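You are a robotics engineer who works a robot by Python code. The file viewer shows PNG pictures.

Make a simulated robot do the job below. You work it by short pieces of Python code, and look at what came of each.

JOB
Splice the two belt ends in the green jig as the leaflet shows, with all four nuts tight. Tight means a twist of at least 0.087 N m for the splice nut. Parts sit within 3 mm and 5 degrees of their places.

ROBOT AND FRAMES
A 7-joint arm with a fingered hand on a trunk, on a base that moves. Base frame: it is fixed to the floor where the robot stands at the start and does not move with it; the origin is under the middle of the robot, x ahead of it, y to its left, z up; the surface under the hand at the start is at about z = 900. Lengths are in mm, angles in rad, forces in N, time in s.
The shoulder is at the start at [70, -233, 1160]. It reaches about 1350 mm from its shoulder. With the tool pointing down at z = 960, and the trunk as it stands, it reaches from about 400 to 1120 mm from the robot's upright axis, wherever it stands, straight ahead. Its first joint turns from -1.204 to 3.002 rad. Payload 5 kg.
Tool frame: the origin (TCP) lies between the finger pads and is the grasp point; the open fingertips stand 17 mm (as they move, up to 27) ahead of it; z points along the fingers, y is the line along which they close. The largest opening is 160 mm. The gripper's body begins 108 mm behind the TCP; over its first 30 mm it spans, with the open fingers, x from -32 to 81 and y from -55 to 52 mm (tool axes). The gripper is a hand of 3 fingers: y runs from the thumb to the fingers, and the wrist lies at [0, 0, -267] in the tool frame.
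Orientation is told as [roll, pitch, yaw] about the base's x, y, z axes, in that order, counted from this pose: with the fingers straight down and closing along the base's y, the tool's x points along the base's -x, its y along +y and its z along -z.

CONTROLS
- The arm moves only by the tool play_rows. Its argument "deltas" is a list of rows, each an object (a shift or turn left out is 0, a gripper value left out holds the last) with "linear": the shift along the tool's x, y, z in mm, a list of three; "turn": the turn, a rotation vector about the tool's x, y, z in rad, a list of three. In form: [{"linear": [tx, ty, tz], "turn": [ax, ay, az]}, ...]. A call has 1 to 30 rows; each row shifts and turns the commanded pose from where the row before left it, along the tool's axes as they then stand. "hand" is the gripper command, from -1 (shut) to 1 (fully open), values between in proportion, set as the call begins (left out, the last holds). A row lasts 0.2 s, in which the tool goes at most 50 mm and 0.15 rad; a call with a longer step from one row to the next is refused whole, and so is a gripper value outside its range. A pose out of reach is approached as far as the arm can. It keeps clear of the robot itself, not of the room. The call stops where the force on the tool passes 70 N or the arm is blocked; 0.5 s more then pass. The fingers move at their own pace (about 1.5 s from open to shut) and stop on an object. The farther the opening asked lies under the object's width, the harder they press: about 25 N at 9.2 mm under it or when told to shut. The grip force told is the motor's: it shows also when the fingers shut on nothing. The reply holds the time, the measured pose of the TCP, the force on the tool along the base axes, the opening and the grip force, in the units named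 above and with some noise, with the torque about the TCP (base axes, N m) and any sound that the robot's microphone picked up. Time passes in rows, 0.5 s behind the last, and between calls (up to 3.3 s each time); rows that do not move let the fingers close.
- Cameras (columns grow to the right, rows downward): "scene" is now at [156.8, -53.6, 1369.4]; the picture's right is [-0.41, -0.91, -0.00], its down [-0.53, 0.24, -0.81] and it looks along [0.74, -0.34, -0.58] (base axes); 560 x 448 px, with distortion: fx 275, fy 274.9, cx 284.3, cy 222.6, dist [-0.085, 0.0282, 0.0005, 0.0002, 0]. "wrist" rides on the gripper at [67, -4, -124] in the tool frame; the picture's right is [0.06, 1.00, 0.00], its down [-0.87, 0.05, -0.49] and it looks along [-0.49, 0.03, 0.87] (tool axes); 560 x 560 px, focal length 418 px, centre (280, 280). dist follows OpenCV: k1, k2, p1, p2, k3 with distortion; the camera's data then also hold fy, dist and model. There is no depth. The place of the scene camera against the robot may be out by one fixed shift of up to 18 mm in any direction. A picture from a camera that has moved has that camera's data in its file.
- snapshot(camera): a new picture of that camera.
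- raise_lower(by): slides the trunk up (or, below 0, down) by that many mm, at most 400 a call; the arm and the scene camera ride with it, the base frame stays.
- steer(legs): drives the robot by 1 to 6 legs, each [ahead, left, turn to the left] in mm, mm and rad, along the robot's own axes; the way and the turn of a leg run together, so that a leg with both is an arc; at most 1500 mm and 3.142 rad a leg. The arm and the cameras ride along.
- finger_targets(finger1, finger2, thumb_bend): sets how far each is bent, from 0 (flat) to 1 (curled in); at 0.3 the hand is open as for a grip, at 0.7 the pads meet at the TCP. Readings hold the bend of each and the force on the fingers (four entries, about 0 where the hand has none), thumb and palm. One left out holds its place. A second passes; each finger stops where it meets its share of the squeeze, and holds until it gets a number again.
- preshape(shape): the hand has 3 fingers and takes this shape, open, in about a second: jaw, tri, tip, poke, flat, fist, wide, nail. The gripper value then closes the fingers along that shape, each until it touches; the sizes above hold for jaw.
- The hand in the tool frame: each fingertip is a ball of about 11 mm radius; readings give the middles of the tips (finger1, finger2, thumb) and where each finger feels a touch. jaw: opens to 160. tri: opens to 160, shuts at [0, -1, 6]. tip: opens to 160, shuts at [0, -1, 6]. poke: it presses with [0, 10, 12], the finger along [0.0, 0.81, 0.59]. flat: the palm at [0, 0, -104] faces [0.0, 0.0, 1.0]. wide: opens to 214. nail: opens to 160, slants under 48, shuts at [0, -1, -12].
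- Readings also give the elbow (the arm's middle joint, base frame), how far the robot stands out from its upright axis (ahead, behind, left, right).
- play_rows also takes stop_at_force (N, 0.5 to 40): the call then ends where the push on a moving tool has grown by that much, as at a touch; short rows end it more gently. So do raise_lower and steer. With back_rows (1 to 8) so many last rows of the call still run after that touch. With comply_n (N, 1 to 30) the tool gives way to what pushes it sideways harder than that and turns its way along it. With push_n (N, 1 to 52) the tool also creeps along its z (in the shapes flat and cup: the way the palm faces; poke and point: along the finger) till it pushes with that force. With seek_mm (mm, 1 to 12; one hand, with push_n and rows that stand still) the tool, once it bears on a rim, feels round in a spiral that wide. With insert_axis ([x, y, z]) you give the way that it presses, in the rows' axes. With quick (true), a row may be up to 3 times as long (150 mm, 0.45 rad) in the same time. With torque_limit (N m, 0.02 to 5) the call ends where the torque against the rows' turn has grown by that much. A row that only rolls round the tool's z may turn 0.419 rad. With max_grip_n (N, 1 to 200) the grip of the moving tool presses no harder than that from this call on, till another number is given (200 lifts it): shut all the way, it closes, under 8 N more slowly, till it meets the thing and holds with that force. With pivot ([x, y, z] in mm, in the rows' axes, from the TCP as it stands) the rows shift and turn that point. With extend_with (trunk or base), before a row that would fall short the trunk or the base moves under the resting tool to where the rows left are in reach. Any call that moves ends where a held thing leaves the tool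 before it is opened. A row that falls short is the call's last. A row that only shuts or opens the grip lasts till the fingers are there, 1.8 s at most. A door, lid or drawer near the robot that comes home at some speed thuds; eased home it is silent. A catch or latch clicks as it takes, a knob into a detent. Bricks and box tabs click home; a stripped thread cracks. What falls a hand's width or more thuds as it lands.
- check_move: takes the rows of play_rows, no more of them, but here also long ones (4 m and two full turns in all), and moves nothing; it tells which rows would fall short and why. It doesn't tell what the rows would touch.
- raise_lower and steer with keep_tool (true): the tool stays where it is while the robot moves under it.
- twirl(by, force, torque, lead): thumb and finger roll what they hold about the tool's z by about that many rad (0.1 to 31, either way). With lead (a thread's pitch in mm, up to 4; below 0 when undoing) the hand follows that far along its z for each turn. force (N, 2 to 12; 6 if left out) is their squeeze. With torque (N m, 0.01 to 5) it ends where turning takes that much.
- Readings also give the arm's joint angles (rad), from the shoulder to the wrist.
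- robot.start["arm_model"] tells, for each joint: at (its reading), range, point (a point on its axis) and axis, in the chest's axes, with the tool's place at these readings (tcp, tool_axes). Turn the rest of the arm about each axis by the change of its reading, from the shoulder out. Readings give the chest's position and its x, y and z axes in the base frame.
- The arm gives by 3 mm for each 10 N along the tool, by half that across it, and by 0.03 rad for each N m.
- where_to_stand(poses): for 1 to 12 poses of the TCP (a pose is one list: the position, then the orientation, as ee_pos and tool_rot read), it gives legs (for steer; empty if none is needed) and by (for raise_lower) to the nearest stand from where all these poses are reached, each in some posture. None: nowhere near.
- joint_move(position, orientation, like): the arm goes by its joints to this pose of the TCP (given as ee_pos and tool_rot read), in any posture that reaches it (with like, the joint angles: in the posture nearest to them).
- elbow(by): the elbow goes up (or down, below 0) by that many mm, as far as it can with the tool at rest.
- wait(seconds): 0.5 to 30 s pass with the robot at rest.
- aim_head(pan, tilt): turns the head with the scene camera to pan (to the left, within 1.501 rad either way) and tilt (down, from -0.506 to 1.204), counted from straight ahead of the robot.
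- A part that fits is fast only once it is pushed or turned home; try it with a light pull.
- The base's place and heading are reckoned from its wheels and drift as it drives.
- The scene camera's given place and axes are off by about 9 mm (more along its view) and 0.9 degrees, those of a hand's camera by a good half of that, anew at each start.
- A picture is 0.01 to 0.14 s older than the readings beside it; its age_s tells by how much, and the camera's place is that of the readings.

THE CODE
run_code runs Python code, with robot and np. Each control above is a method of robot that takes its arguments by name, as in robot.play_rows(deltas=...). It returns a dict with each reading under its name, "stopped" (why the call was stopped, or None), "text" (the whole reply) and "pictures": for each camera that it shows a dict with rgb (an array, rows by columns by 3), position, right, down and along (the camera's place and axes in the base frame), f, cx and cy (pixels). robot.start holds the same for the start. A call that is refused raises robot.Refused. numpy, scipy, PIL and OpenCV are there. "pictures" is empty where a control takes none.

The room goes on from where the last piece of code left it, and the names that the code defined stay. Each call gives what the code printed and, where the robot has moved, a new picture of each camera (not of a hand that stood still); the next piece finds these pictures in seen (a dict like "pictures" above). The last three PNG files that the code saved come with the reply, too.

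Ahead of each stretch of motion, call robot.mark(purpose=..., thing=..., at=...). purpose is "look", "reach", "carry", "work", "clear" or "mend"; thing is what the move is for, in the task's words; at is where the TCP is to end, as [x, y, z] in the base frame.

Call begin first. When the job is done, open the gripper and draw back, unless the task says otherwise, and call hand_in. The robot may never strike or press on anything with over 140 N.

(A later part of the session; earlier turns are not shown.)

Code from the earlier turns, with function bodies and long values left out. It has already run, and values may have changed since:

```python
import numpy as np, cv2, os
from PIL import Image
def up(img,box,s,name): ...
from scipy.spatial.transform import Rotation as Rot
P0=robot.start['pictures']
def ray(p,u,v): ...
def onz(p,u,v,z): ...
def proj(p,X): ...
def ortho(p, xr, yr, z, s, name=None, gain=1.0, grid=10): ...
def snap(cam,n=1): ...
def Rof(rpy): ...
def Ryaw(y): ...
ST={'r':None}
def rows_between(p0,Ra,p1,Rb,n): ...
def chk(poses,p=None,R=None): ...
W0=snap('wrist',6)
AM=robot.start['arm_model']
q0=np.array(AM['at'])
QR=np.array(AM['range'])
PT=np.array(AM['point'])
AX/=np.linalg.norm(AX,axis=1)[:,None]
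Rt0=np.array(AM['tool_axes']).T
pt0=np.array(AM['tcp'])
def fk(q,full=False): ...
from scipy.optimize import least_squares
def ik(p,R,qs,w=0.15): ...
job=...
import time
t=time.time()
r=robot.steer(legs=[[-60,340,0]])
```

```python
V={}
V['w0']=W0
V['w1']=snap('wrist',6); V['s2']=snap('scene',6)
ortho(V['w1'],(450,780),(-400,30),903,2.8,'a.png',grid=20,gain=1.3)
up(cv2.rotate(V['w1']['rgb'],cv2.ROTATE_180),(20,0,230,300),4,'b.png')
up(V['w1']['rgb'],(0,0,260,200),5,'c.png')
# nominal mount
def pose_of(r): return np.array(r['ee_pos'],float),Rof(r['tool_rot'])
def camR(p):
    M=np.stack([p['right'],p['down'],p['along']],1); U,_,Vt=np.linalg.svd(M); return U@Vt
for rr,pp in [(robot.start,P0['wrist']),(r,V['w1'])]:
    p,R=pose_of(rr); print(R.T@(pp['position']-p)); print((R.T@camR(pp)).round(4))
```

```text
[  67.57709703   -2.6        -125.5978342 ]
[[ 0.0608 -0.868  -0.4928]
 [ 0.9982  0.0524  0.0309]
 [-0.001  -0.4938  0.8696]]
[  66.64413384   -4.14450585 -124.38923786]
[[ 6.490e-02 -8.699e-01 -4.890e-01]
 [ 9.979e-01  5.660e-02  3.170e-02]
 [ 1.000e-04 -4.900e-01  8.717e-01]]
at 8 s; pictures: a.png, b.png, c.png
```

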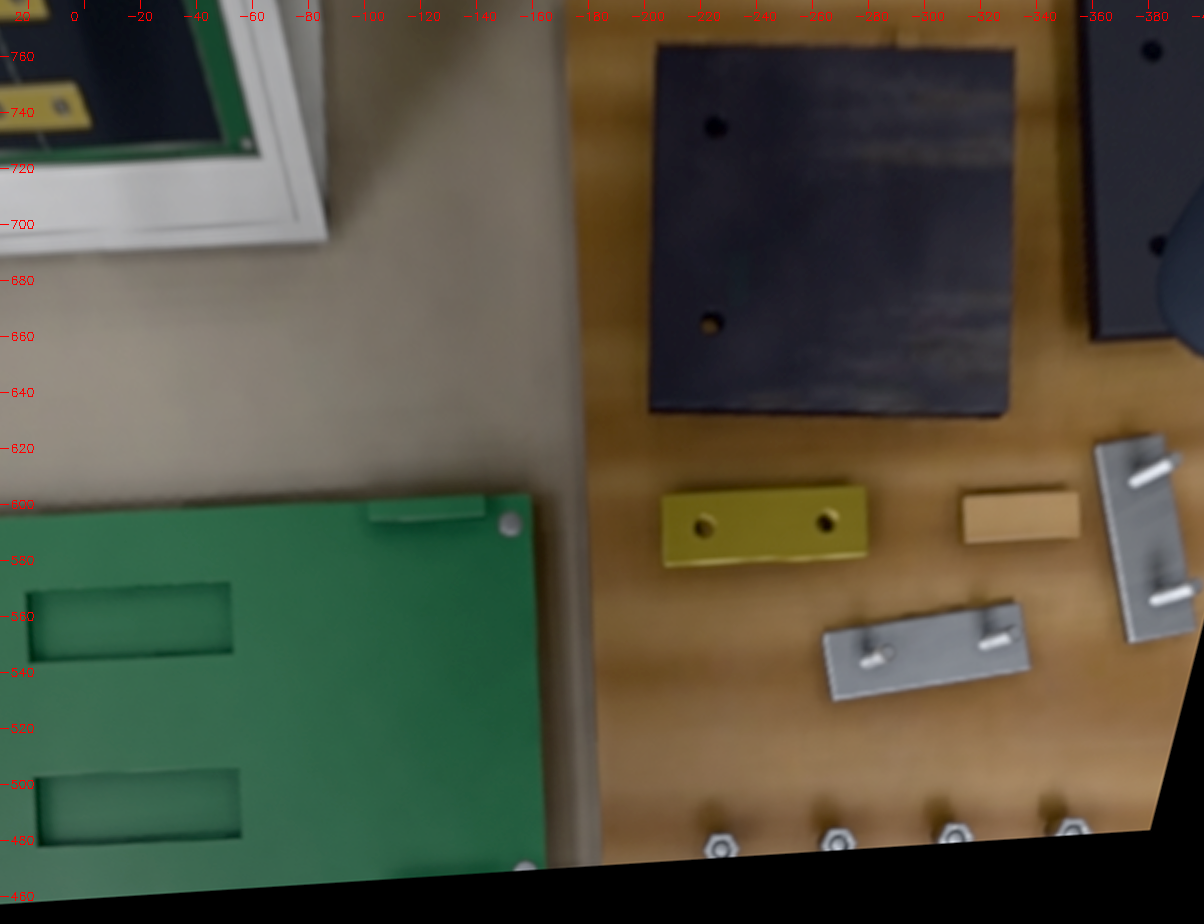

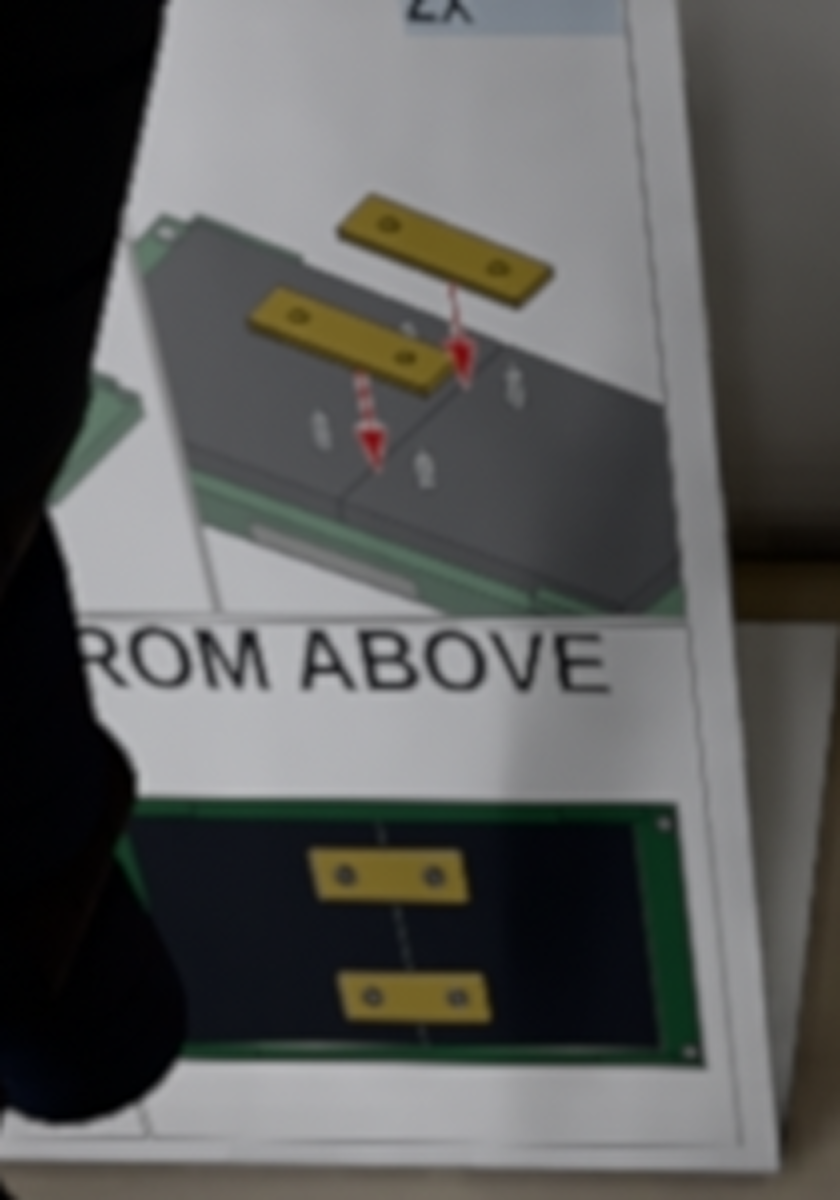

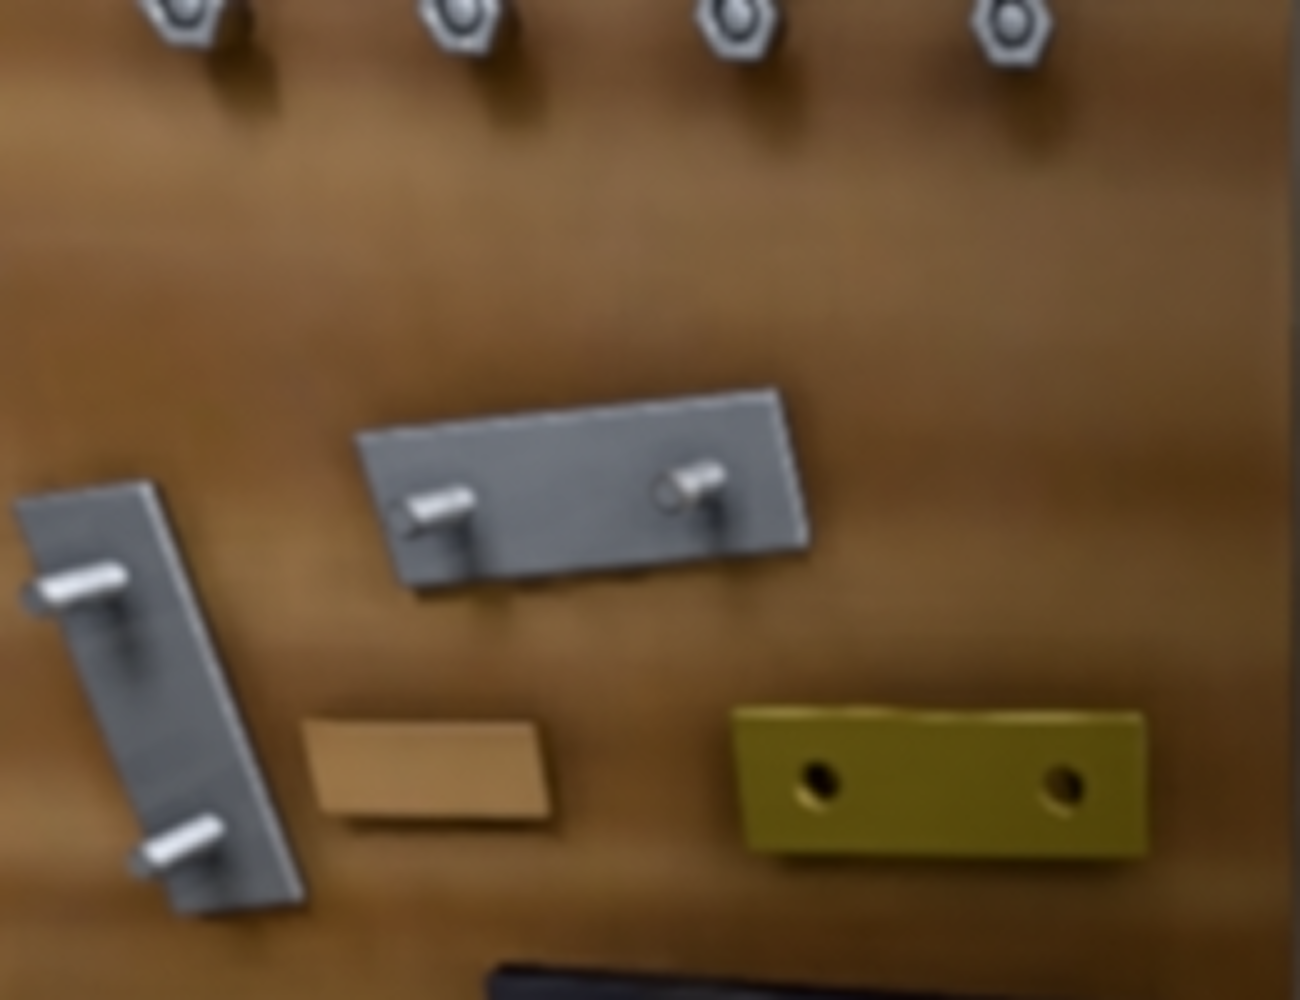

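```python
LOG=[]
def keep(r):
    if 'ee_pos' in r: ST['r']=r; LOG.append({k:v for k,v in r.items() if k!='pictures'})
    return r
keep(r)
def brief(r):
    print({k:r.get(k) for k in ('time','stopped','ee_pos','tool_rot','force','ft_torque','opening','gripper_force')})
def cur(): return pose_of(ST['r'])
def hv(op): return float(np.clip(op/80-1,-1,1))
def path_rows(wps,p0=None,Ra=None,vmax=40,wmax=0.14,ease=True,nmin=1):
    # wps: list of (pos, yaw_deg or R); smooth path through them
    if p0 is None: p0,Ra=cur()
    Ps=[np.array(p0,float)]; Rs=[Ra]
    for q,y in wps:
        Ps.append(np.array(q,float)); Rs.append(y if isinstance(y,np.ndarray) else Ryaw(np.radians(y)))
    rvs=[Rot.from_matrix(Rs[i].T@Rs[i+1]).as_rotvec() for i in range(len(wps))]
    L=np.array([max(np.linalg.norm(Ps[i+1]-Ps[i])/vmax,np.linalg.norm(rvs[i])/wmax,1e-6) for i in range(len(wps))])
    C=np.r_[0,np.cumsum(L)]; T=C[-1]
    n=max(nmin,int(np.ceil(T+(1.2 if (ease and T>1) else 0))))
    w=np.ones(n)
    if ease and n>=3: w[0]=0.45; w[-1]=0.35
    s=np.cumsum(w)/w.sum()*T
    rows=[]; p=Ps[0]; R=Rs[0]
    for si in s:
        i=min(np.searchsorted(C,si-1e-9)-1,len(wps)-1); i=max(i,0); a=(si-C[i])/L[i]
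        q=Ps[i]+a*(Ps[i+1]-Ps[i]); Rq=Rs[i]@Rot.from_rotvec(rvs[i]*a).as_matrix()
        rows.append({'linear':(R.T@(q-p)).tolist(),'turn':Rot.from_matrix(R.T@Rq).as_rotvec().tolist()}); p,R=q,Rq
    return rows
def go(wps,op=None,vmax=40,wmax=0.14,check=True,nmin=1,**kw):
    rows=path_rows(wps,vmax=vmax,wmax=wmax,nmin=nmin)
    if check:
        t=robot.check_move(deltas=rows)['text']
        if 'fall short' in t and 'no row' not in t.lower():
            print('CHECK:',t); raise RuntimeError('short')
    if op is not None: kw['hand']=hv(op)
    r=keep(robot.play_rows(deltas=rows,**kw)); brief(r); return r
def view(name,n=4):
    p=snap('wrist',n); p['r']={k:v for k,v in ST['r'].items() if k!='pictures'}; V[name]=p; return p
V['w1']['r']=LOG[-1]
robot.mark(purpose='reach',thing='first stud plate',at=[547,-301,906])
r=keep(robot.preshape(shape='nail')); print(r['text'])
rows=path_rows([([550,-250,1050],45)])
print(robot.check_move(deltas=rows)['text'])
```

```text
time: 8.8
ee_pos: [567.3, -161.3, 1162.5]
tool_rot: [0.003, 0.002, 0.001]
force: [-0.5, -0.6, -0.2]
ft_torque: [0.01, 0.01, 0.0]
opening: 160.2
gripper_force: 0.0
shape: nail
bend: [0.3, 0.3, 0.3]
finger forces: [0.0, 0.0, 0.0, 0.0, 0.0, 0.0]
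fingertips: [[15.7, 90.6, 6.5], [-15.7, 90.1, 6.4], [-1.0, -91.1, 5.2]]
joint angles: [-0.208, 2.396, 0.321, 1.883, -1.281, 0.756, 0.656]
elbow: [136.6, -264.1, 1565.8]
trunk travel left (down, up): [-550.0, 390.0]
robot x, y, heading: [-61.3, 343.5, -0.001]
stands out: [687.0, 280.0, 280.0, 713.0]
chest position: [-54.5, 334.9, 1158.5]
chest axes: [[1.0, 0.0016, -0.0028], [-0.0016, 1.0, 0.0049], [0.0028, -0.0049, 1.0]]
head pan, tilt: [-0.681, 0.682]
every row is in reach
fingertips at the last pose, as now bent (base frame): [[474.0, -196.0, 1045.0], [495.0, -175.0, 1045.0], [613.0, -314.0, 1046.0]]
at 9 s; pictures: scene, wrist
```

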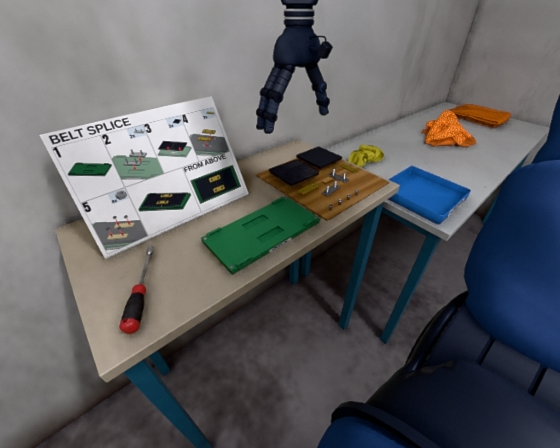

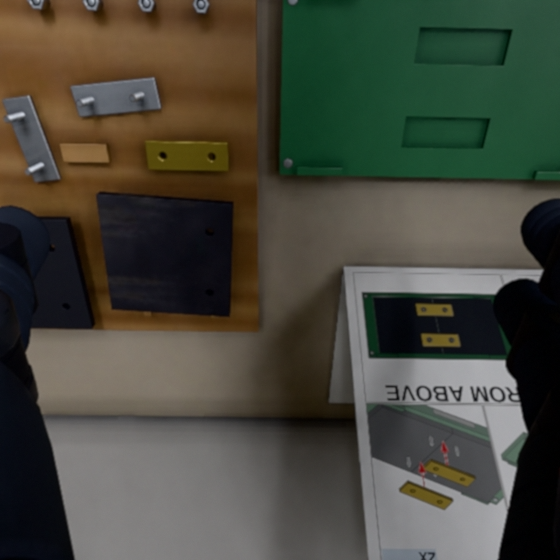

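```python
view('w2')
go([([550,-260,1040],48)],op=60)
view('w3')
go([([547,-301,960],98.3)],op=36)
view('w4'); print(ST['r']['text'])
for k in ['w1','w2','w3','w4']:
    p,R=pose_of(V[k]['r']); print(k,(R.T@(V[k]['position']-p)).round(2),(R.T@camR(V[k])).round(4).ravel())
Image.fromarray(np.hstack([V['w3']['rgb'],V['w4']['rgb']])).save('a.png')
```

```text
{'time': 11.6, 'stopped': None, 'ee_pos': [547.7, -259.1, 1042.0], 'tool_rot': [-0.002, -0.003, 0.832], 'force': [-0.5, -0.5, 0.2], 'ft_torque': [0.0, 0.01, -0.04], 'opening': 60.5, 'gripper_force': 0.0}
{'time': 13.7, 'stopped': None, 'ee_pos': [548.1, -302.3, 958.2], 'tool_rot': [0.005, 0.001, 1.723], 'force': [-0.1, 0.0, 0.8], 'ft_torque': [0.0, 0.03, -0.03], 'opening': 35.1, 'gripper_force': 0.0}
time: 13.7
ee_pos: [548.1, -302.3, 958.2]
tool_rot: [0.005, 0.001, 1.723]
force: [-0.1, 0.0, 0.8]
ft_torque: [0.0, 0.03, -0.03]
opening: 35.1
gripper_force: 0.0
shape: nail
bend: [0.66, 0.66, 0.51]
finger forces: [0.0, 0.0, 0.0, 0.0, 0.1, 0.0]
fingertips: [[14.6, 27.8, -11.9], [-15.2, 27.8, -11.4], [0.0, -29.7, -13.7]]
joint angles: [-0.265, 2.297, -0.07, 1.906, -0.953, 0.522, -1.14]
elbow: [146.4, -312.9, 1510.1]
joints allow a turn about the tool's z of: [4.189, -1.92]
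trunk travel left (down, up): [-550.0, 390.0]
robot x, y, heading: [-61.3, 343.5, -0.001]
stands out: [697.0, 280.0, 280.0, 757.0]
chest position: [-55.5, 333.5, 1159.7]
chest axes: [[1.0, 0.0018, -0.0024], [-0.0018, 1.0, 0.0058], [0.0024, -0.0058, 1.0]]
head pan, tilt: [-0.681, 0.682]
w1 [  66.64   -4.14 -124.39] [ 6.490e-02 -8.699e-01 -4.890e-01  9.979e-01  5.660e-02  3.170e-02
  1.000e-04 -4.900e-01  8.717e-01]
w2 [  67.15   -3.26 -123.58] [ 0.0626 -0.8689 -0.4911  0.998   0.0554  0.0293  0.0018 -0.492   0.8706]
w3 [  67.02   -3.19 -123.4 ] [ 6.620e-02 -8.689e-01 -4.905e-01  9.978e-01  5.720e-02  3.330e-02
 -9.000e-04 -4.917e-01  8.708e-01]
w4 [  66.01   -2.83 -123.45] [ 0.0622 -0.8684 -0.4919  0.9981  0.0549  0.0293  0.0015 -0.4927  0.8702]
at 14 s; pictures: scene, wrist, a.png
```

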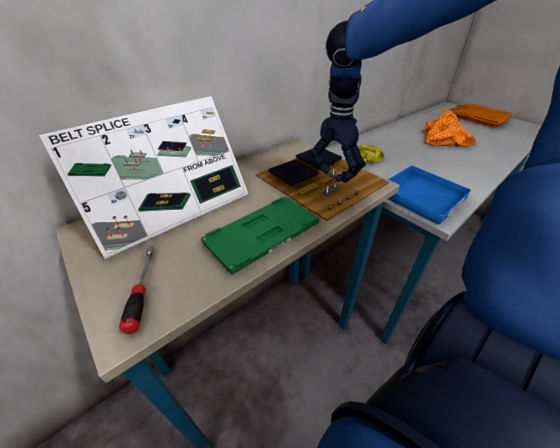

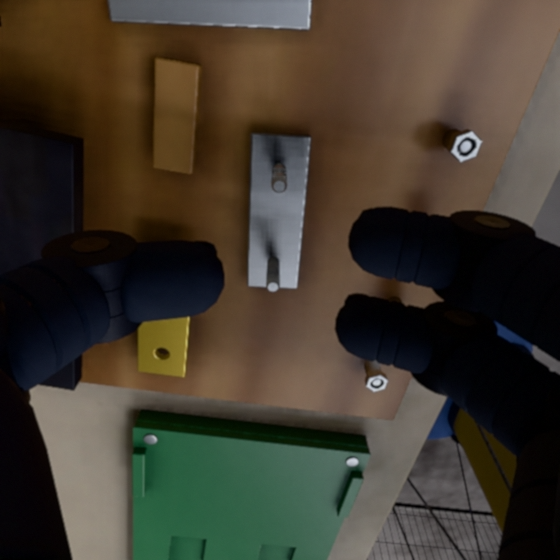

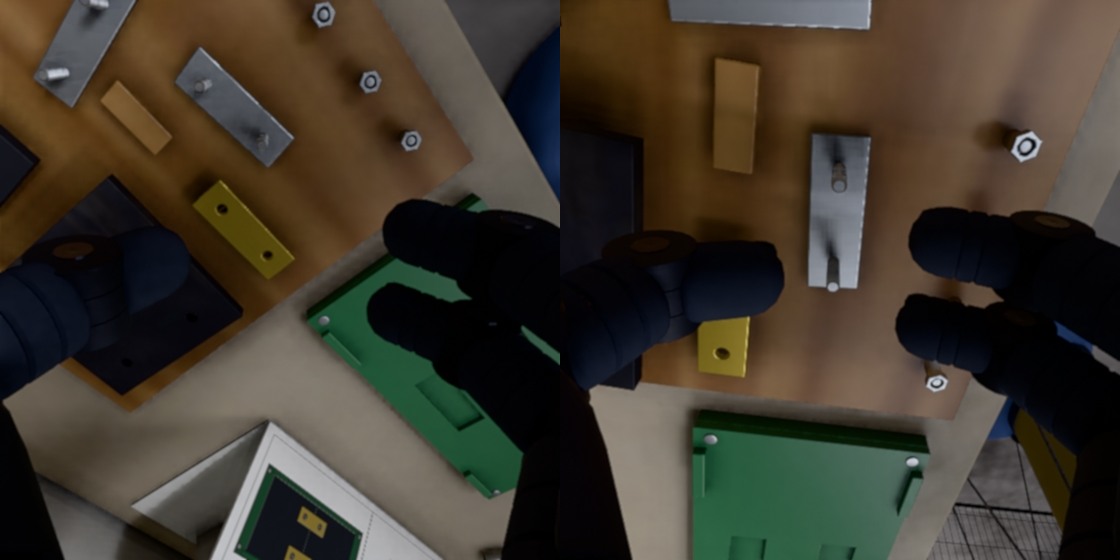

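```python
def zoom(p,box,s,name=None,gain=1.0,step=20,pts=None,polys=None):
    img=p['rgb'] if isinstance(p,dict) else p
    x0,y0,x1,y1=box
    c=cv2.resize(img[y0:y1,x0:x1],None,fx=s,fy=s,interpolation=cv2.INTER_CUBIC)
    if gain!=1: c=(255*(c/255.)**(1/gain)).astype(np.uint8)
    c=np.ascontiguousarray(c)
    T=lambda u,v:(int(round(((u-x0+0.5)*s-0.5)*16)),int(round(((v-y0+0.5)*s-0.5)*16)))
    if step:
        for u in range((x0//step+1)*step,x1,step):
            a=T(u,y0)[0]//16; cv2.line(c,(a,0),(a,8),(255,0,0),1); cv2.putText(c,str(u),(a-12,20),0,0.4,(255,0,0),1)
        for v in range((y0//step+1)*step,y1,step):
            a=T(x0,v)[1]//16; cv2.line(c,(0,a),(8,a),(255,0,0),1); cv2.putText(c,str(v),(10,a+4),0,0.4,(255,0,0),1)
    if pts is not None:
        for u,v in pts: cv2.circle(c,T(u,v),32,(255,0,255),-1,cv2.LINE_AA,4)
    if polys is not None:
        for i,P in enumerate(polys):
            cv2.polylines(c,[np.array([T(u,v) for u,v in P],np.int32)],True,[(255,0,255),(0,255,255),(255,255,0),(0,255,0)][i%4],1,cv2.LINE_AA,4)
    if name: Image.fromarray(c).save(name)
    return c
zoom(V['w4'],(120,40,500,470),2.8,'a.png',gain=1.8)
zoom(V['w3'],(20,0,440,340),2.8,'b.png',gain=1.3)
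zoom(V['w4'],(130,190,450,380),4,'c.png',gain=3)
```

```text
at 14 s; pictures: a.png, b.png, c.png
```

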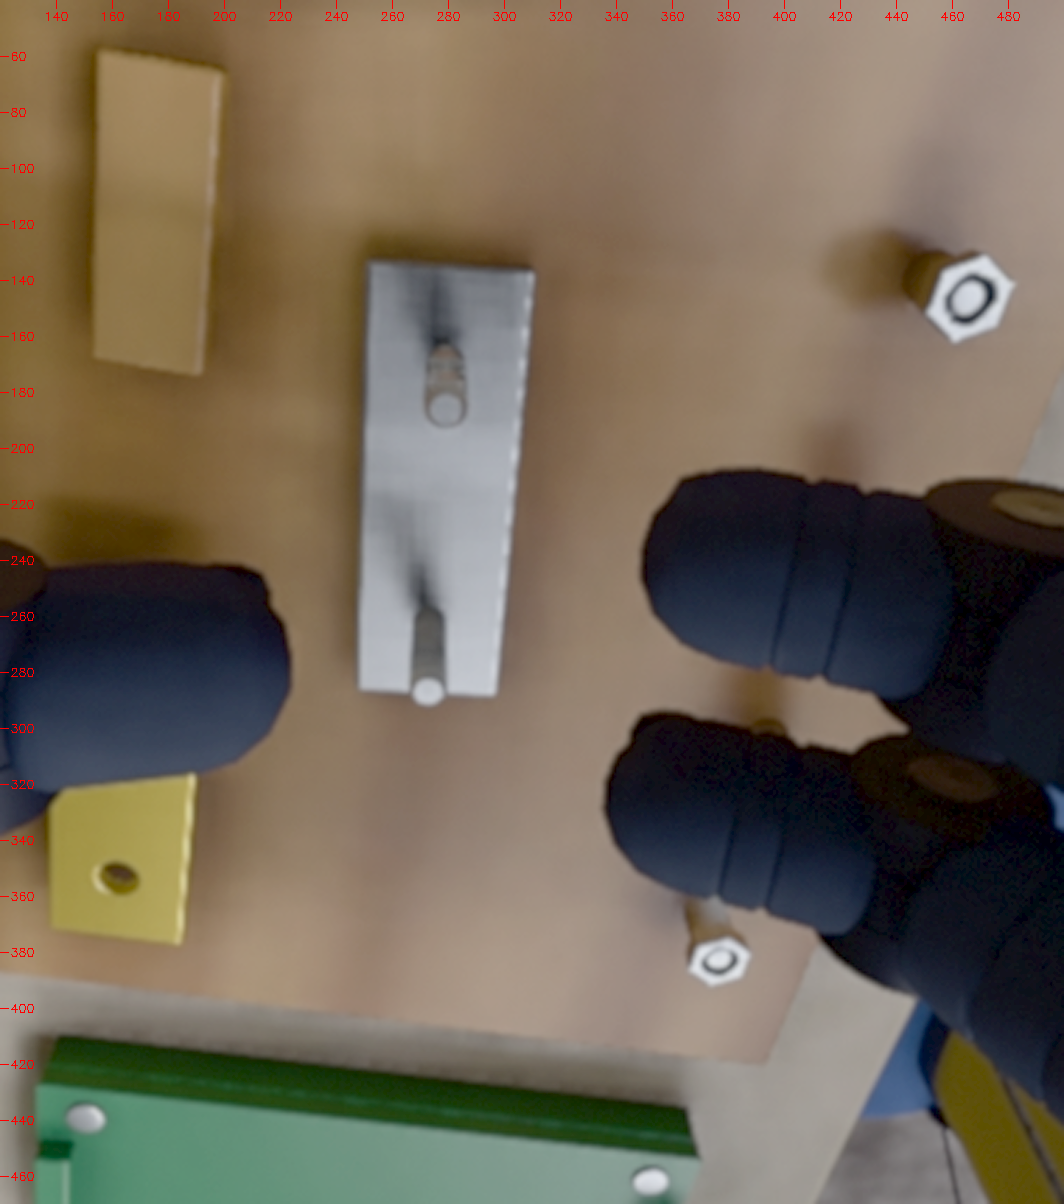

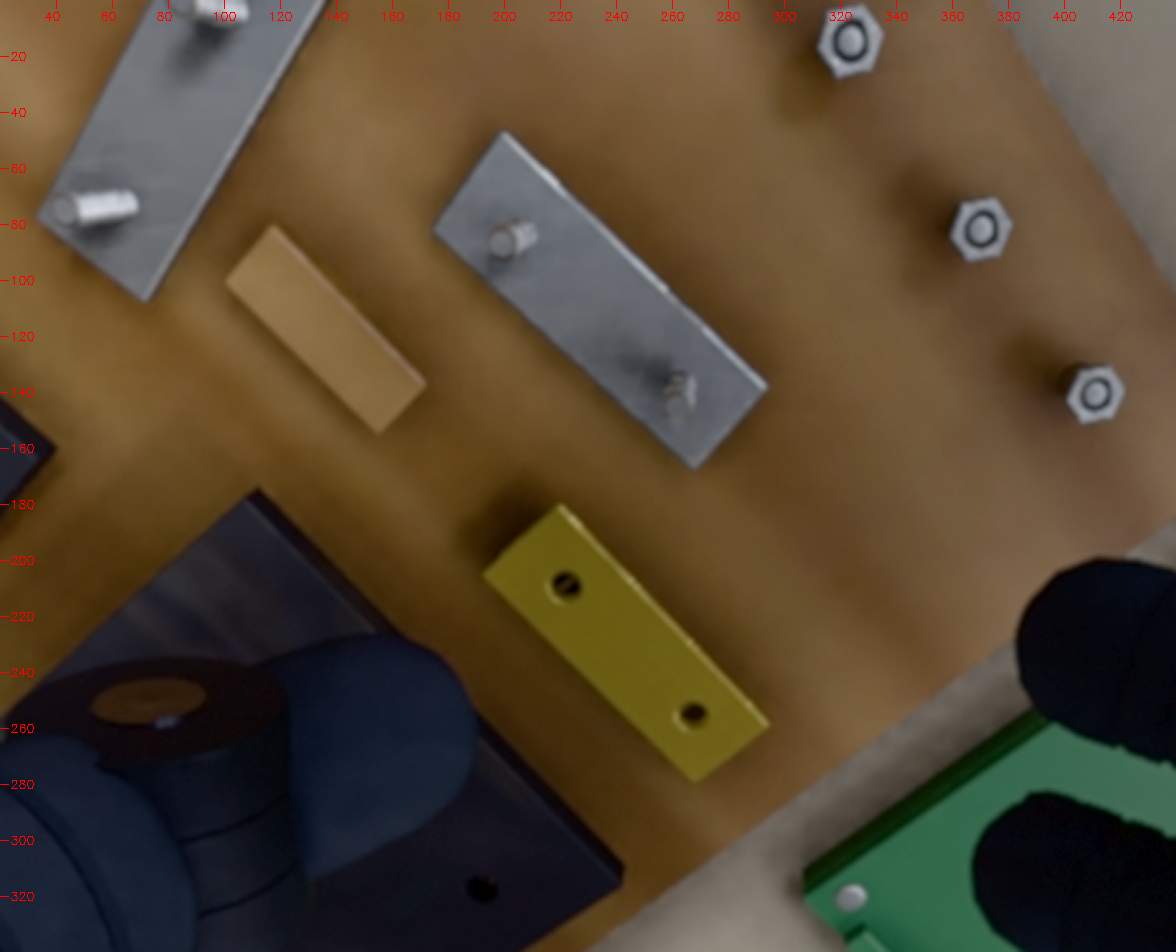

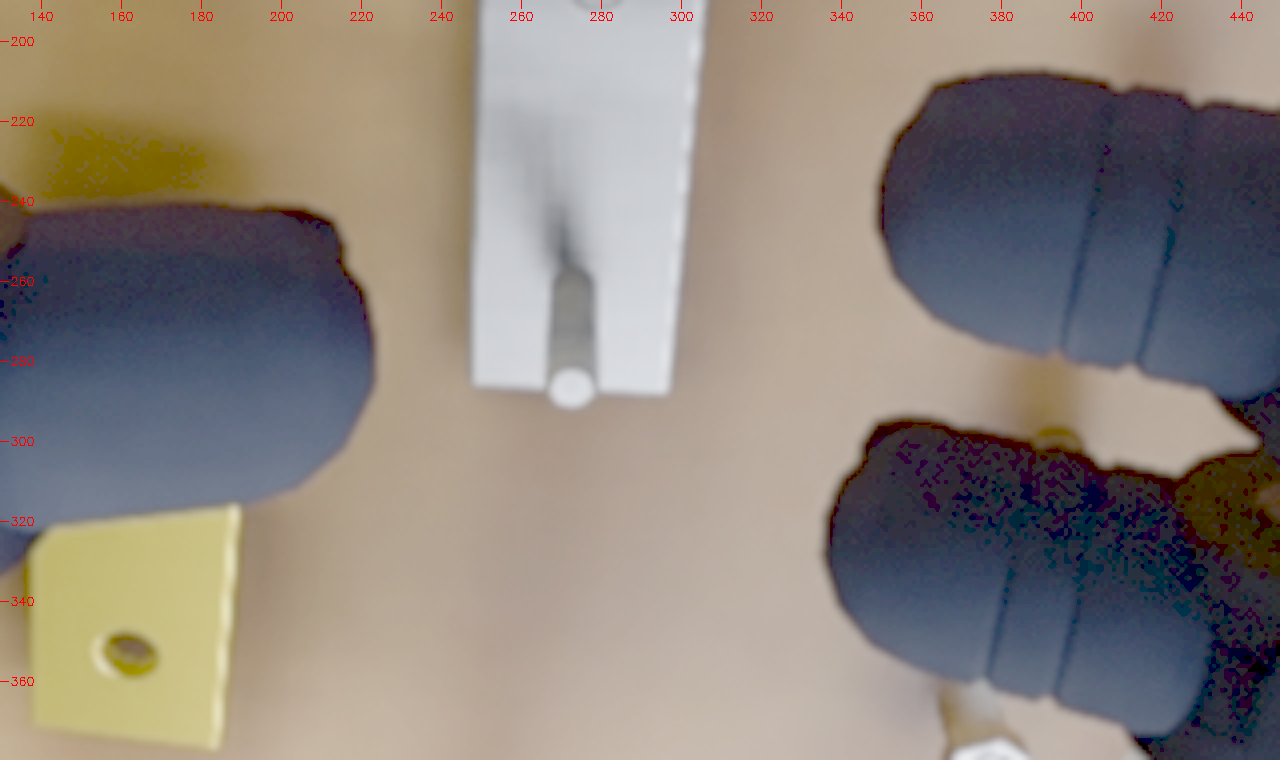

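```python
from scipy.ndimage import map_coordinates, gaussian_filter
def samp(img,uv):
    return np.stack([map_coordinates(img[...,c],[uv[...,1],uv[...,0]],order=3,mode='nearest') for c in range(img.shape[2])],-1)
def prep(p,g=1.0):
    im=p['rgb'].astype(float)
    if g!=1: im=255*(im/255)**(1/g)
    return gaussian_filter(im,(0.6,0.6,0))
def edge_pts(im,P,N,w=3.0,proj_col=None):
    t=np.arange(-w,w+0.01,0.1)
    uv=P[:,None,:]+t[None,:,None]*N[:,None,:]
    s=samp(im,uv); g=np.gradient(s,axis=1)
    g=np.linalg.norm(g,axis=2) if proj_col is None else g@np.array(proj_col,float)
    k=g.argmax(1); return P+t[k][:,None]*N, g.max(1)
def fitline(Q):
    w=np.ones(len(Q))
    for _ in range(8):
        c=(Q*w[:,None]).sum(0)/w.sum(); _,_,Vt=np.linalg.svd((Q-c)*np.sqrt(w)[:,None]); n=Vt[1]
        d=(Q-c)@n; w=1/(1+(d/0.4)**2)
    return n,n@c
def refine_poly(p,P,w=2.5,g=1.0,col=None):
    im=prep(p,g); P=np.array(P,float); L=[]; cen=P.mean(0)
    for i in range(len(P)):
        a,b=P[i],P[(i+1)%len(P)]; d=(b-a)/np.linalg.norm(b-a); n=np.array([-d[1],d[0]])
        if n@(cen-a)<0: n=-n
        s=np.linspace(0.12,0.88,25)[:,None]
        Q,_=edge_pts(im,a+s*(b-a),np.tile(n,(25,1)),w,col); L.append(fitline(Q))
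    return np.array([np.linalg.solve(np.array([L[i-1][0],L[i][0]]),[L[i-1][1],L[i][1]]) for i in range(len(P))])
def sym_center(p,c,r,g=1.0):
    # centre of point symmetry
    im=prep(p,g); yy,xx=np.mgrid[-r:r+0.01:0.7,-r:r+0.01:0.7]; m=xx**2+yy**2<=r*r; D=np.stack([xx[m],yy[m]],1)
    x0,y0=int(c[0])-int(r)-8,int(c[1])-int(r)-8; x0=max(x0,0);y0=max(y0,0); sub=im[y0:y0+2*int(r)+18,x0:x0+2*int(r)+18]; o=np.array([x0,y0])
    f=lambda q:(samp(sub,q-o+D)-samp(sub,q-o-D)).ravel()
    return least_squares(f,np.array(c,float),diff_step=None,x_scale=1,loss='soft_l1',f_scale=10).x
OBS={}
def ob(v,name,uv): OBS[(v,name)]=np.array(uv,float)
def obpoly(v,name,P,**k):
    Q=refine_poly(V[v],P,**k)
    for i,q in enumerate(Q): ob(v,name+str(i),q)
    print(v,name,(Q-np.array(P)).round(1).ravel()); return Q
def obc(v,name,c,r,**k):
    q=sym_center(V[v],c,r,**k); ob(v,name,q); print(v,name,q.round(1),(q-np.array(c)).round(1)); return q
Z=lambda X,Y,x0,y0,s:(x0+(X+.5)/s-.5,y0+(Y+.5)/s-.5)
z4=lambda X,Y:Z(X,Y,120,40,2.8); z3=lambda X,Y:Z(X,Y,20,0,2.8); z1=lambda X,Y:Z(X,Y,0,0,5)
blue=[-0.5,0,1]
# corner order: (far x, right y), (near x, right y), (near x, left y), (far x, left y)
obpoly('w4','A',[z4(368,261),z4(535,270),z4(497,695),z4(358,689)],col=blue)
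obpoly('w3','A',[z3(433,230),z3(504,130),z3(769,386),z3(695,469)],col=blue)
obpoly('w1','A',[z1(405,588),z1(357,435),z1(778,389),z1(810,546)],col=blue)
obpoly('w3','Y',[z3(483,574),z3(561,504),z3(770,724),z3(696,782)],col=[-0.5,1,-0.5])
obpoly('w1','Y',[z1(750,850),z1(733,706),z1(1145,713),z1(1148,858)],col=[-0.5,1,-0.5])
obpoly('w4','K',[z4(99,49),z4(224,67),z4(203,375),z4(93,357)],col=[1,1,0.5])
obpoly('w3','K',[z3(226,281),z3(274,224),z3(427,383),z3(380,434)],col=[1,1,0.5])
obpoly('w1','K',[z1(323,813),z1(302,718),z1(536,722),z1(552,817)],col=[1,1,0.5])
obc('w4','n4',z4(968,298),9); obc('w4','n1',z4(719,960),6)
obc('w3','n1',z3(1096,394),7); obc('w3','n2',z3(981,229),7); obc('w3','n3',z3(850,41),8)
obc('w1','n1',z1(1012,20),3.4); obc('w1','n2',z1(738,15),2.5)
obc('w4','j0',z4(86,1118),9); obc('w4','j1',z4(650,1181),8); obc('w3','j0',z3(851,897),7); obc('w1','j0',(289.5,163),6)
obc('w4','sA0',z4(446,408),5);obc('w4','sA1',z4(428,691),4.5)
ob('w3','sA0',z3(502,243)); ob('w3','sA1',z3(677,410)); ob('w1','sA0',z1(405,516)); ob('w1','sA1',z1(668,490))
zoom(V['w3'],(290,290,560,520),4,'a.png',gain=1.3)
zoom(V['w1'],(270,0,560,200),4,'b.png',gain=1.3)
zoom(V['w4'],(120,400,400,560),4,'c.png',gain=1.3)
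```

```text
w4 A [ 0.5  0.1 -0.1  1.  -0.5  0.3 -0.4  0.2]
w3 A [-1.  -0.2 -0.2 -0.8  0.2  0.1 -0.3  0.8]
w1 A [-0.7 -0.2 -1.  -0.7 -0.1 -0.3  0.6  0.2]
w3 Y [-1.6 -0.3 -0.3 -1.4  1.   0.  -0.8  0.7]
w1 Y [-0.7  0.4 -1.  -0.5 -0.1 -0.1  0.3  0.6]
w4 K [ 0.  -0.1 -0.8  1.2 -0.5  0.5 -0.3 -0.1]
w3 K [-0.9  0.3 -0.5 -0.3  0.3  0.2 -0.8  0.2]
w1 K [-0.4  0.1 -0.4  0.6 -0.5  0.1 -0.3  0.2]
w4 n4 [465.8 146.3] [0.4 0.2]
w4 n1 [376.4 382.1] [-0.1 -0.4]
w3 n1 [411.1 140.2] [-0.  -0.2]
w3 n2 [370.4  81.4] [ 0.3 -0.1]
w3 n3 [323.7  14. ] [ 0.4 -0.3]
w1 n1 [202.1   3.1] [ 0.1 -0.5]
w1 n2 [150.  -15.8] [  2.8 -18.4]
w4 j0 [151.5 438.9] [ 1.1 -0. ]
w4 j1 [352.2 461.5] [0.4 0. ]
w3 j0 [324.3 319.5] [ 0.7 -0.5]
w1 j0 [289.2 162.7] [-0.3 -0.3]
w4 sA0 [278.9 186.2] [-0.   0.8]
w4 sA1 [272.5 286.8] [-0.   0.3]
at 14 s; pictures: a.png, b.png, c.png
```

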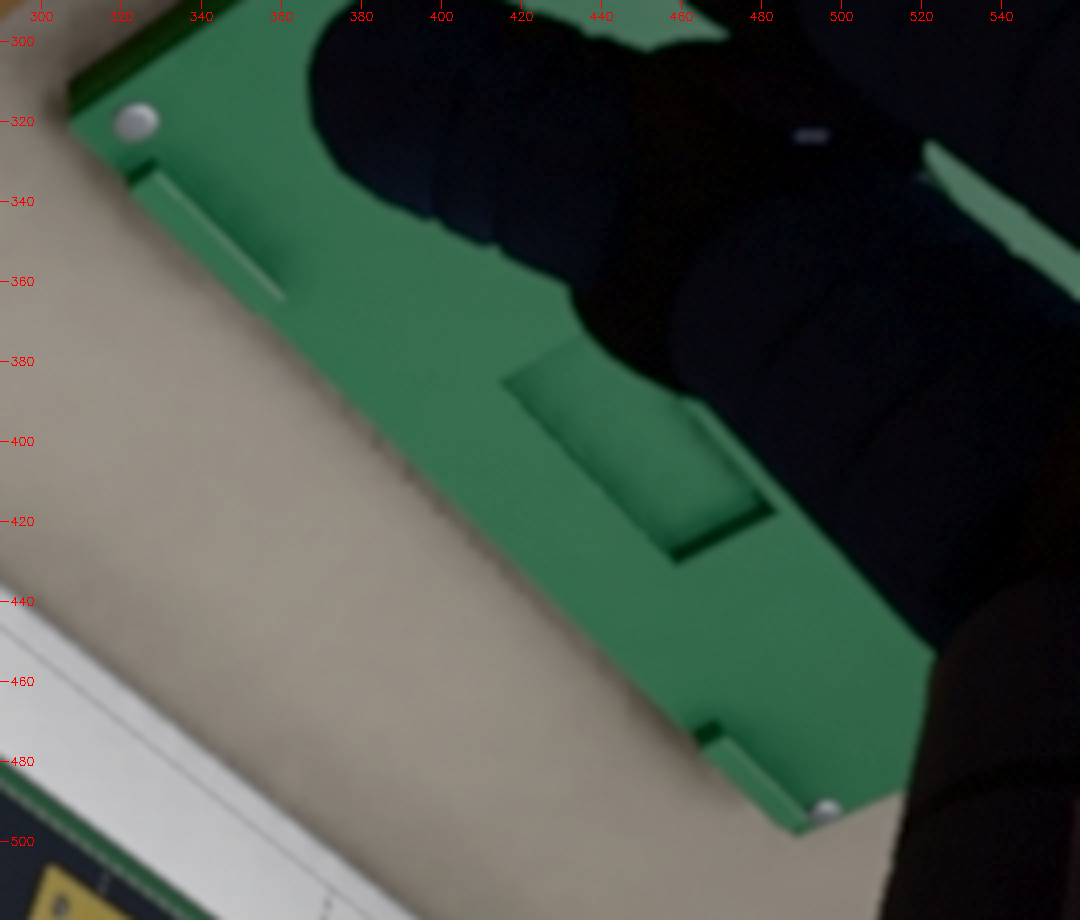

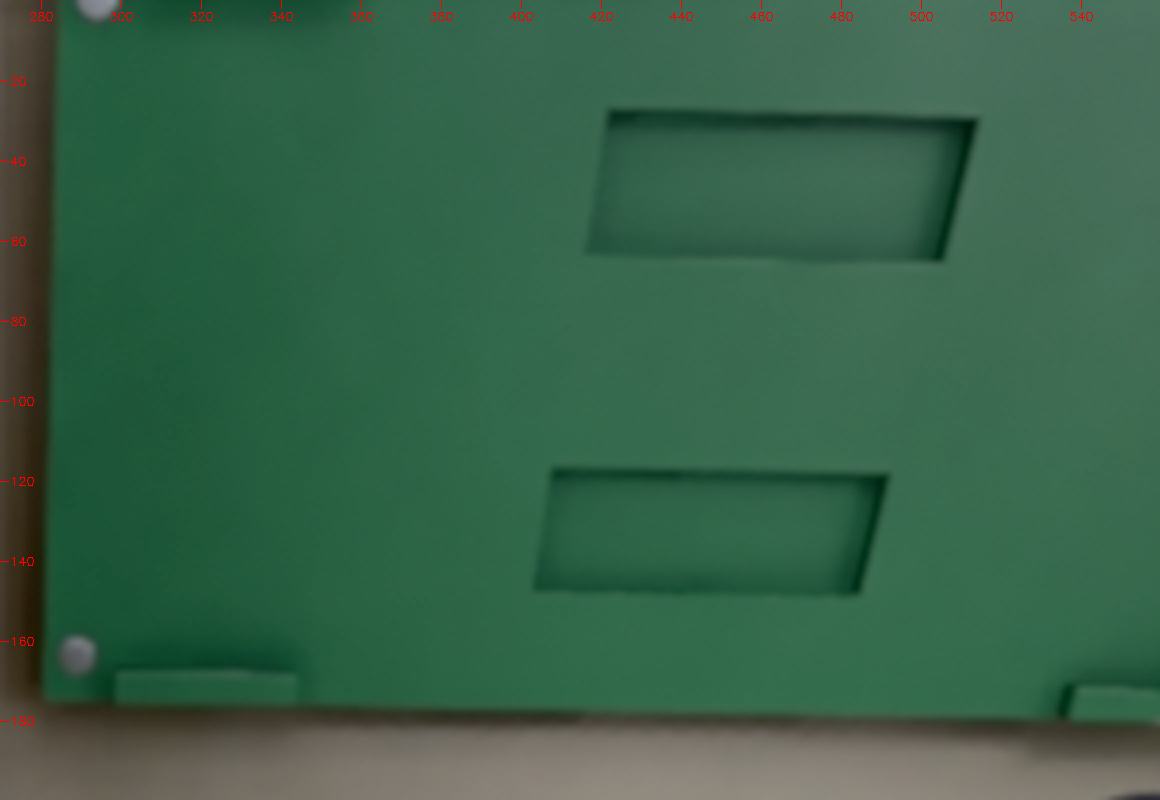

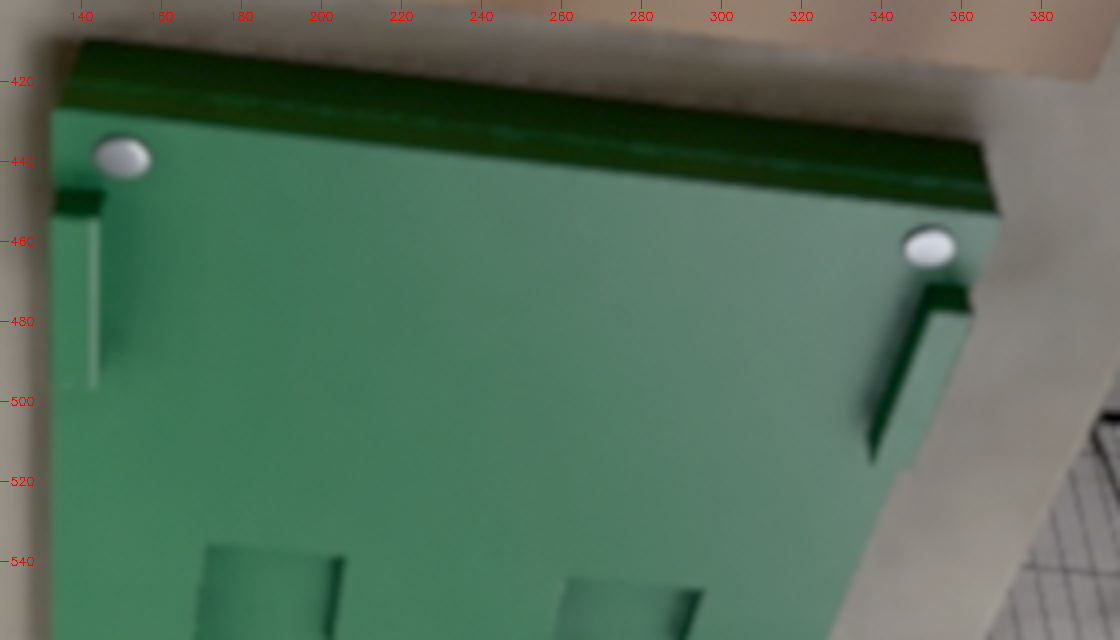

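```python
OBS.pop(('w1','n2'),None)
za=lambda X,Y:Z(X,Y,270,0,4); zb=lambda X,Y:Z(X,Y,290,290,4); zc=lambda X,Y:Z(X,Y,120,400,4)
obpoly('w1','P',[za(533,590),za(552,467),za(890,473),za(860,595)],col=[-1,-1,-1],w=1.5)
obpoly('w1','Q',[za(585,253),za(609,109),za(980,117),za(943,262)],col=[-1,-1,-1],w=1.5)
for n,q in [('P0',(500,381)),('P2',(777,511)),('P3',(677,565))]: ob('w3',n,zb(*q))
for n,q in [('P0',(204,544)),('P1',(346,556)),('Q0',(566,576)),('Q1',(705,590))]: ob('w4',n,zc(*q))
ob('w1','J0',za(42,700)); ob('w3','J0',zb(66,122)); ob('w4','J0',zc(51,109))
# nominal mount from all views
def mount():
    ts=[];Rs=[]
    for k,v in V.items():
        if 'r' in v and k[0]=='w':
            p,R=pose_of(v['r']); ts.append(R.T@(v['position']-p)); Rs.append(R.T@camR(v))
    return np.mean(ts,0),Rot.from_matrix(Rs).mean().as_matrix()
tm,Rm=mount(); print(tm,Rm.round(4))
def toolpose(v,src):
    if src=='ee': return pose_of(v['r'])
    R=camR(v)@Rm.T; p=v['position']-R@tm
    if src=='cam': return p,R
    p2,R2=pose_of(v['r']); return (p+p2)/2,Rot.from_matrix([R,R2]).mean().as_matrix()
def mkcam(p,R,he,f=418.,c=(279.5,279.5)):
    Rc=R@Rm@Rot.from_rotvec(he[3:6]).as_matrix()
    return {'position':p+R@(tm+he[:3]),'right':Rc[:,0],'down':Rc[:,1],'along':Rc[:,2],'f':f,'cx':c[0],'cy':c[1]}
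def tri(cams,uvs):
    A=np.zeros((3,3));b=np.zeros(3)
    for c,uv in zip(cams,uvs):
        d=ray(c,*uv); M=np.eye(3)-np.outer(d,d); A+=M; b+=M@c['position']
    return np.linalg.solve(A,b)
LEVEL=[['A0','A1','A2','A3'],['Y0','Y1','Y2','Y3'],['K0','K1','K2','K3'],['P0','P1','P2','P3','Q0','Q1','Q2','Q3','J0'],['sA0','sA1'],['n1','n2','n3','n4'],['j0','j1']]
def BA(src='cam',sp=0.5,sr=0.002,fitf=False,verbose=True):
    views=sorted({v for v,_ in OBS}); names=sorted({n for _,n in OBS})
    cnt={n:sum((v,n) in OBS for v in views) for n in names}
    lev={n:g for g in LEVEL for n in g}
    names=[n for n in names if cnt[n]>=2 or (n in lev and any(cnt.get(m,0)>=2 for m in lev[n]))]
    TP={v:toolpose(V[v],src) for v in views}
    c0={v:mkcam(*TP[v],np.zeros(6)) for v in views}
    X0={}
    for n in names:
        vs=[v for v in views if (v,n) in OBS]
        if len(vs)>=2: X0[n]=tri([c0[v] for v in vs],[OBS[v,n] for v in vs])
    for n in names:
        if n not in X0:
            v=[v for v in views if (v,n) in OBS][0]; X0[n]=onz(c0[v],*OBS[v,n],np.mean([X0[m][2] for m in lev[n] if m in X0]))
    idx={v:[i for i,n in enumerate(names) if (v,n) in OBS] for v in views}
    UV={v:np.array([OBS[v,names[i]] for i in idx[v]]).reshape(-1,2) for v in views}
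    G=[[names.index(n) for n in g if n in names] for g in LEVEL]
    nv=len(views)
    def unpack(x):
        he=x[:6]; f=418+x[6]; D=x[7:7+6*nv].reshape(nv,6); X=x[7+6*nv:].reshape(-1,3)
        cams={v:mkcam(TP[v][0]+D[i,:3],Rot.from_rotvec(D[i,3:]).as_matrix()@TP[v][1],he,f) for i,v in enumerate(views)}
        return he,f,D,X,cams
    def res(x):
        he,f,D,X,cams=unpack(x); o=[]
        for v in views:
            e=(proj(cams[v],X[idx[v]])-UV[v]).ravel()/0.45; o.append(e/(1+(e/3)**2)**0.25)
        o+=[he[:3]/4,he[3:]/0.008,[x[6]/(4 if fitf else 0.01)],(D[:,:3]/sp).ravel(),(D[:,3:]/sr).ravel()]
        for g in G:
            if len(g)>1: o.append((X[g,2]-X[g,2].mean())/0.15)
        return np.concatenate(o)
    x0=np.r_[np.zeros(7+6*nv),np.array([X0[n] for n in names]).ravel()]
    sc=np.r_[[1,1,1,.003,.003,.003,1],np.tile([1,1,1,.003,.003,.003],nv),np.ones(3*len(names))]
    s=least_squares(res,x0,x_scale=sc,method='lm'); he,f,D,X,cams=unpack(s.x)
    sd=np.sqrt(np.diag(np.linalg.inv(s.jac.T@s.jac)))
    print(src,'cost',round(s.cost,1),'he',he[:3].round(2),he[3:].round(4),'sd',sd[:6].round(4),'f',round(f,1))
    if verbose:
        for i,v in enumerate(views):
            e=proj(cams[v],X[idx[v]])-UV[v]; print(' ',v,'rms',np.sqrt((e**2).mean()).round(2),D[i,:3].round(2),D[i,3:].round(4))
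    return dict(he=he,f=f,X=dict(zip(names,X)),cams=cams,D=dict(zip(views,D)))
B=BA('ee'); B=BA('cam')
for n,x in B['X'].items(): print(n,x.round(1))
```

```text
w1 P [-0.4  0.3 -0.4 -0.1 -0.1  0.  -0.3  0.5]
w1 Q [-0.3  0.6 -0.5 -0.4 -0.4  0.  -0.2  0.4]
[  66.7047451    -3.35807243 -123.7026887 ] [[ 6.400e-02 -8.690e-01 -4.906e-01]
 [ 9.980e-01  5.600e-02  3.090e-02]
 [ 6.000e-04 -4.916e-01  8.708e-01]]
ee cost 12.7 he [-2.63 -0.35  0.04] [ 0.0031 -0.0027 -0.0019] sd [1.1242e+00 1.1920e+00 3.9955e+00 2.9000e-03 4.1000e-03 6.5000e-03] f 418.0
  w1 rms 0.22 [-0.    0.04  0.09] [-0.0002  0.0003  0.0006]
  w3 rms 0.2 [ 0.08 -0.08 -0.2 ] [ 0.0004 -0.0006  0.0007]
  w4 rms 0.14 [-0.08  0.04  0.12] [-0.0006  0.0001 -0.0013]
cam cost 12.8 he [-2.61  0.23  0.19] [ 0.004  -0.002   0.0002] sd [1.1243e+00 1.1912e+00 3.9953e+00 2.9000e-03 4.1000e-03 6.5000e-03] f 418.0
  w1 rms 0.22 [-0.11  0.14 -0.01] [0.0002 0.0007 0.0002]
  w3 rms 0.2 [ 0.32 -0.16 -0.06] [ 0.0004 -0.0012 -0.0007]
  w4 rms 0.14 [-0.21  0.02  0.07] [-0.0007  0.0002  0.0005]
A0 [ 564.9 -332.2  907.2]
A1 [ 541.2 -335.8  907.2]
A2 [ 530.5 -266.   907.2]
A3 [ 554.2 -262.1  907.2]
J0 [ 602.1 -159.6  913.2]
K0 [ 603.7 -351.2  910. ]
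K1 [ 587.8 -352.1  910. ]
K2 [ 585.9 -311.6  910. ]
K3 [ 601.9 -311.   910. ]
P0 [571.5 -55.1 913.2]
P1 [546.5 -56.5 913.2]
P2 [543.6  14.6 913.2]
P3 [568.4  16.  913.2]
Q0 [507.3 -58.3 913.2]
Q1 [482.2 -59.4 913.2]
Q2 [479.4  12.  913.2]
Q3 [504.2  13.1 913.2]
Y0 [ 604.9 -275.8  914.6]
Y1 [ 579.5 -276.6  914.6]
Y2 [ 576.5 -205.3  914.6]
Y3 [ 601.8 -204.4  914.6]
j0 [ 590.9 -152.3  913.6]
j1 [ 470.2 -157.7  913.6]
n1 [ 478.2 -224.9  917. ]
n2 [ 479.9 -265.3  917. ]
n3 [ 481.6 -305.8  917. ]
n4 [ 483.4 -346.6  917. ]
sA0 [ 551.  -320.2  930.6]
sA1 [ 544.7 -277.8  930.7]
at 14 s; pictures: none, as the robot has not moved
```

```python
def ballsil(cam,C,r,n=40):
    d=C-cam['position']; L=np.linalg.norm(d); d/=L
    a=np.cross(d,[0.3,0.5,0.1]); a/=np.linalg.norm(a); b=np.cross(d,a); t=np.linspace(0,2*np.pi,n,endpoint=False)[:,None]
    return proj(cam,C-d*r*r/L+r*np.sqrt(1-r*r/L/L)*(np.cos(t)*a+np.sin(t)*b))
ct=mkcam(np.zeros(3),np.eye(3),B['he'])
zoom(V['w4'],(130,190,450,380),4,'a.png',gain=2,polys=[ballsil(ct,np.array(t),11) for t in V['w4']['r']['fingertips']])
zoom(V['w3'],(90,180,480,380),3,'b.png',gain=2,polys=[ballsil(ct,np.array(t),11) for t in V['w3']['r']['fingertips']])
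zoom(V['w2'],(0,180,560,380),2.2,'c.png',gain=2,polys=[ballsil(ct,np.array(t),11) for t in V['w2']['r']['fingertips']])
print(V['w3']['r']['fingertips'])
```

```text
[[14.6, 40.3, -3.0], [-14.8, 40.2, -2.8], [0.3, -41.7, -4.1]]
at 14 s; pictures: a.png, b.png, c.png
```

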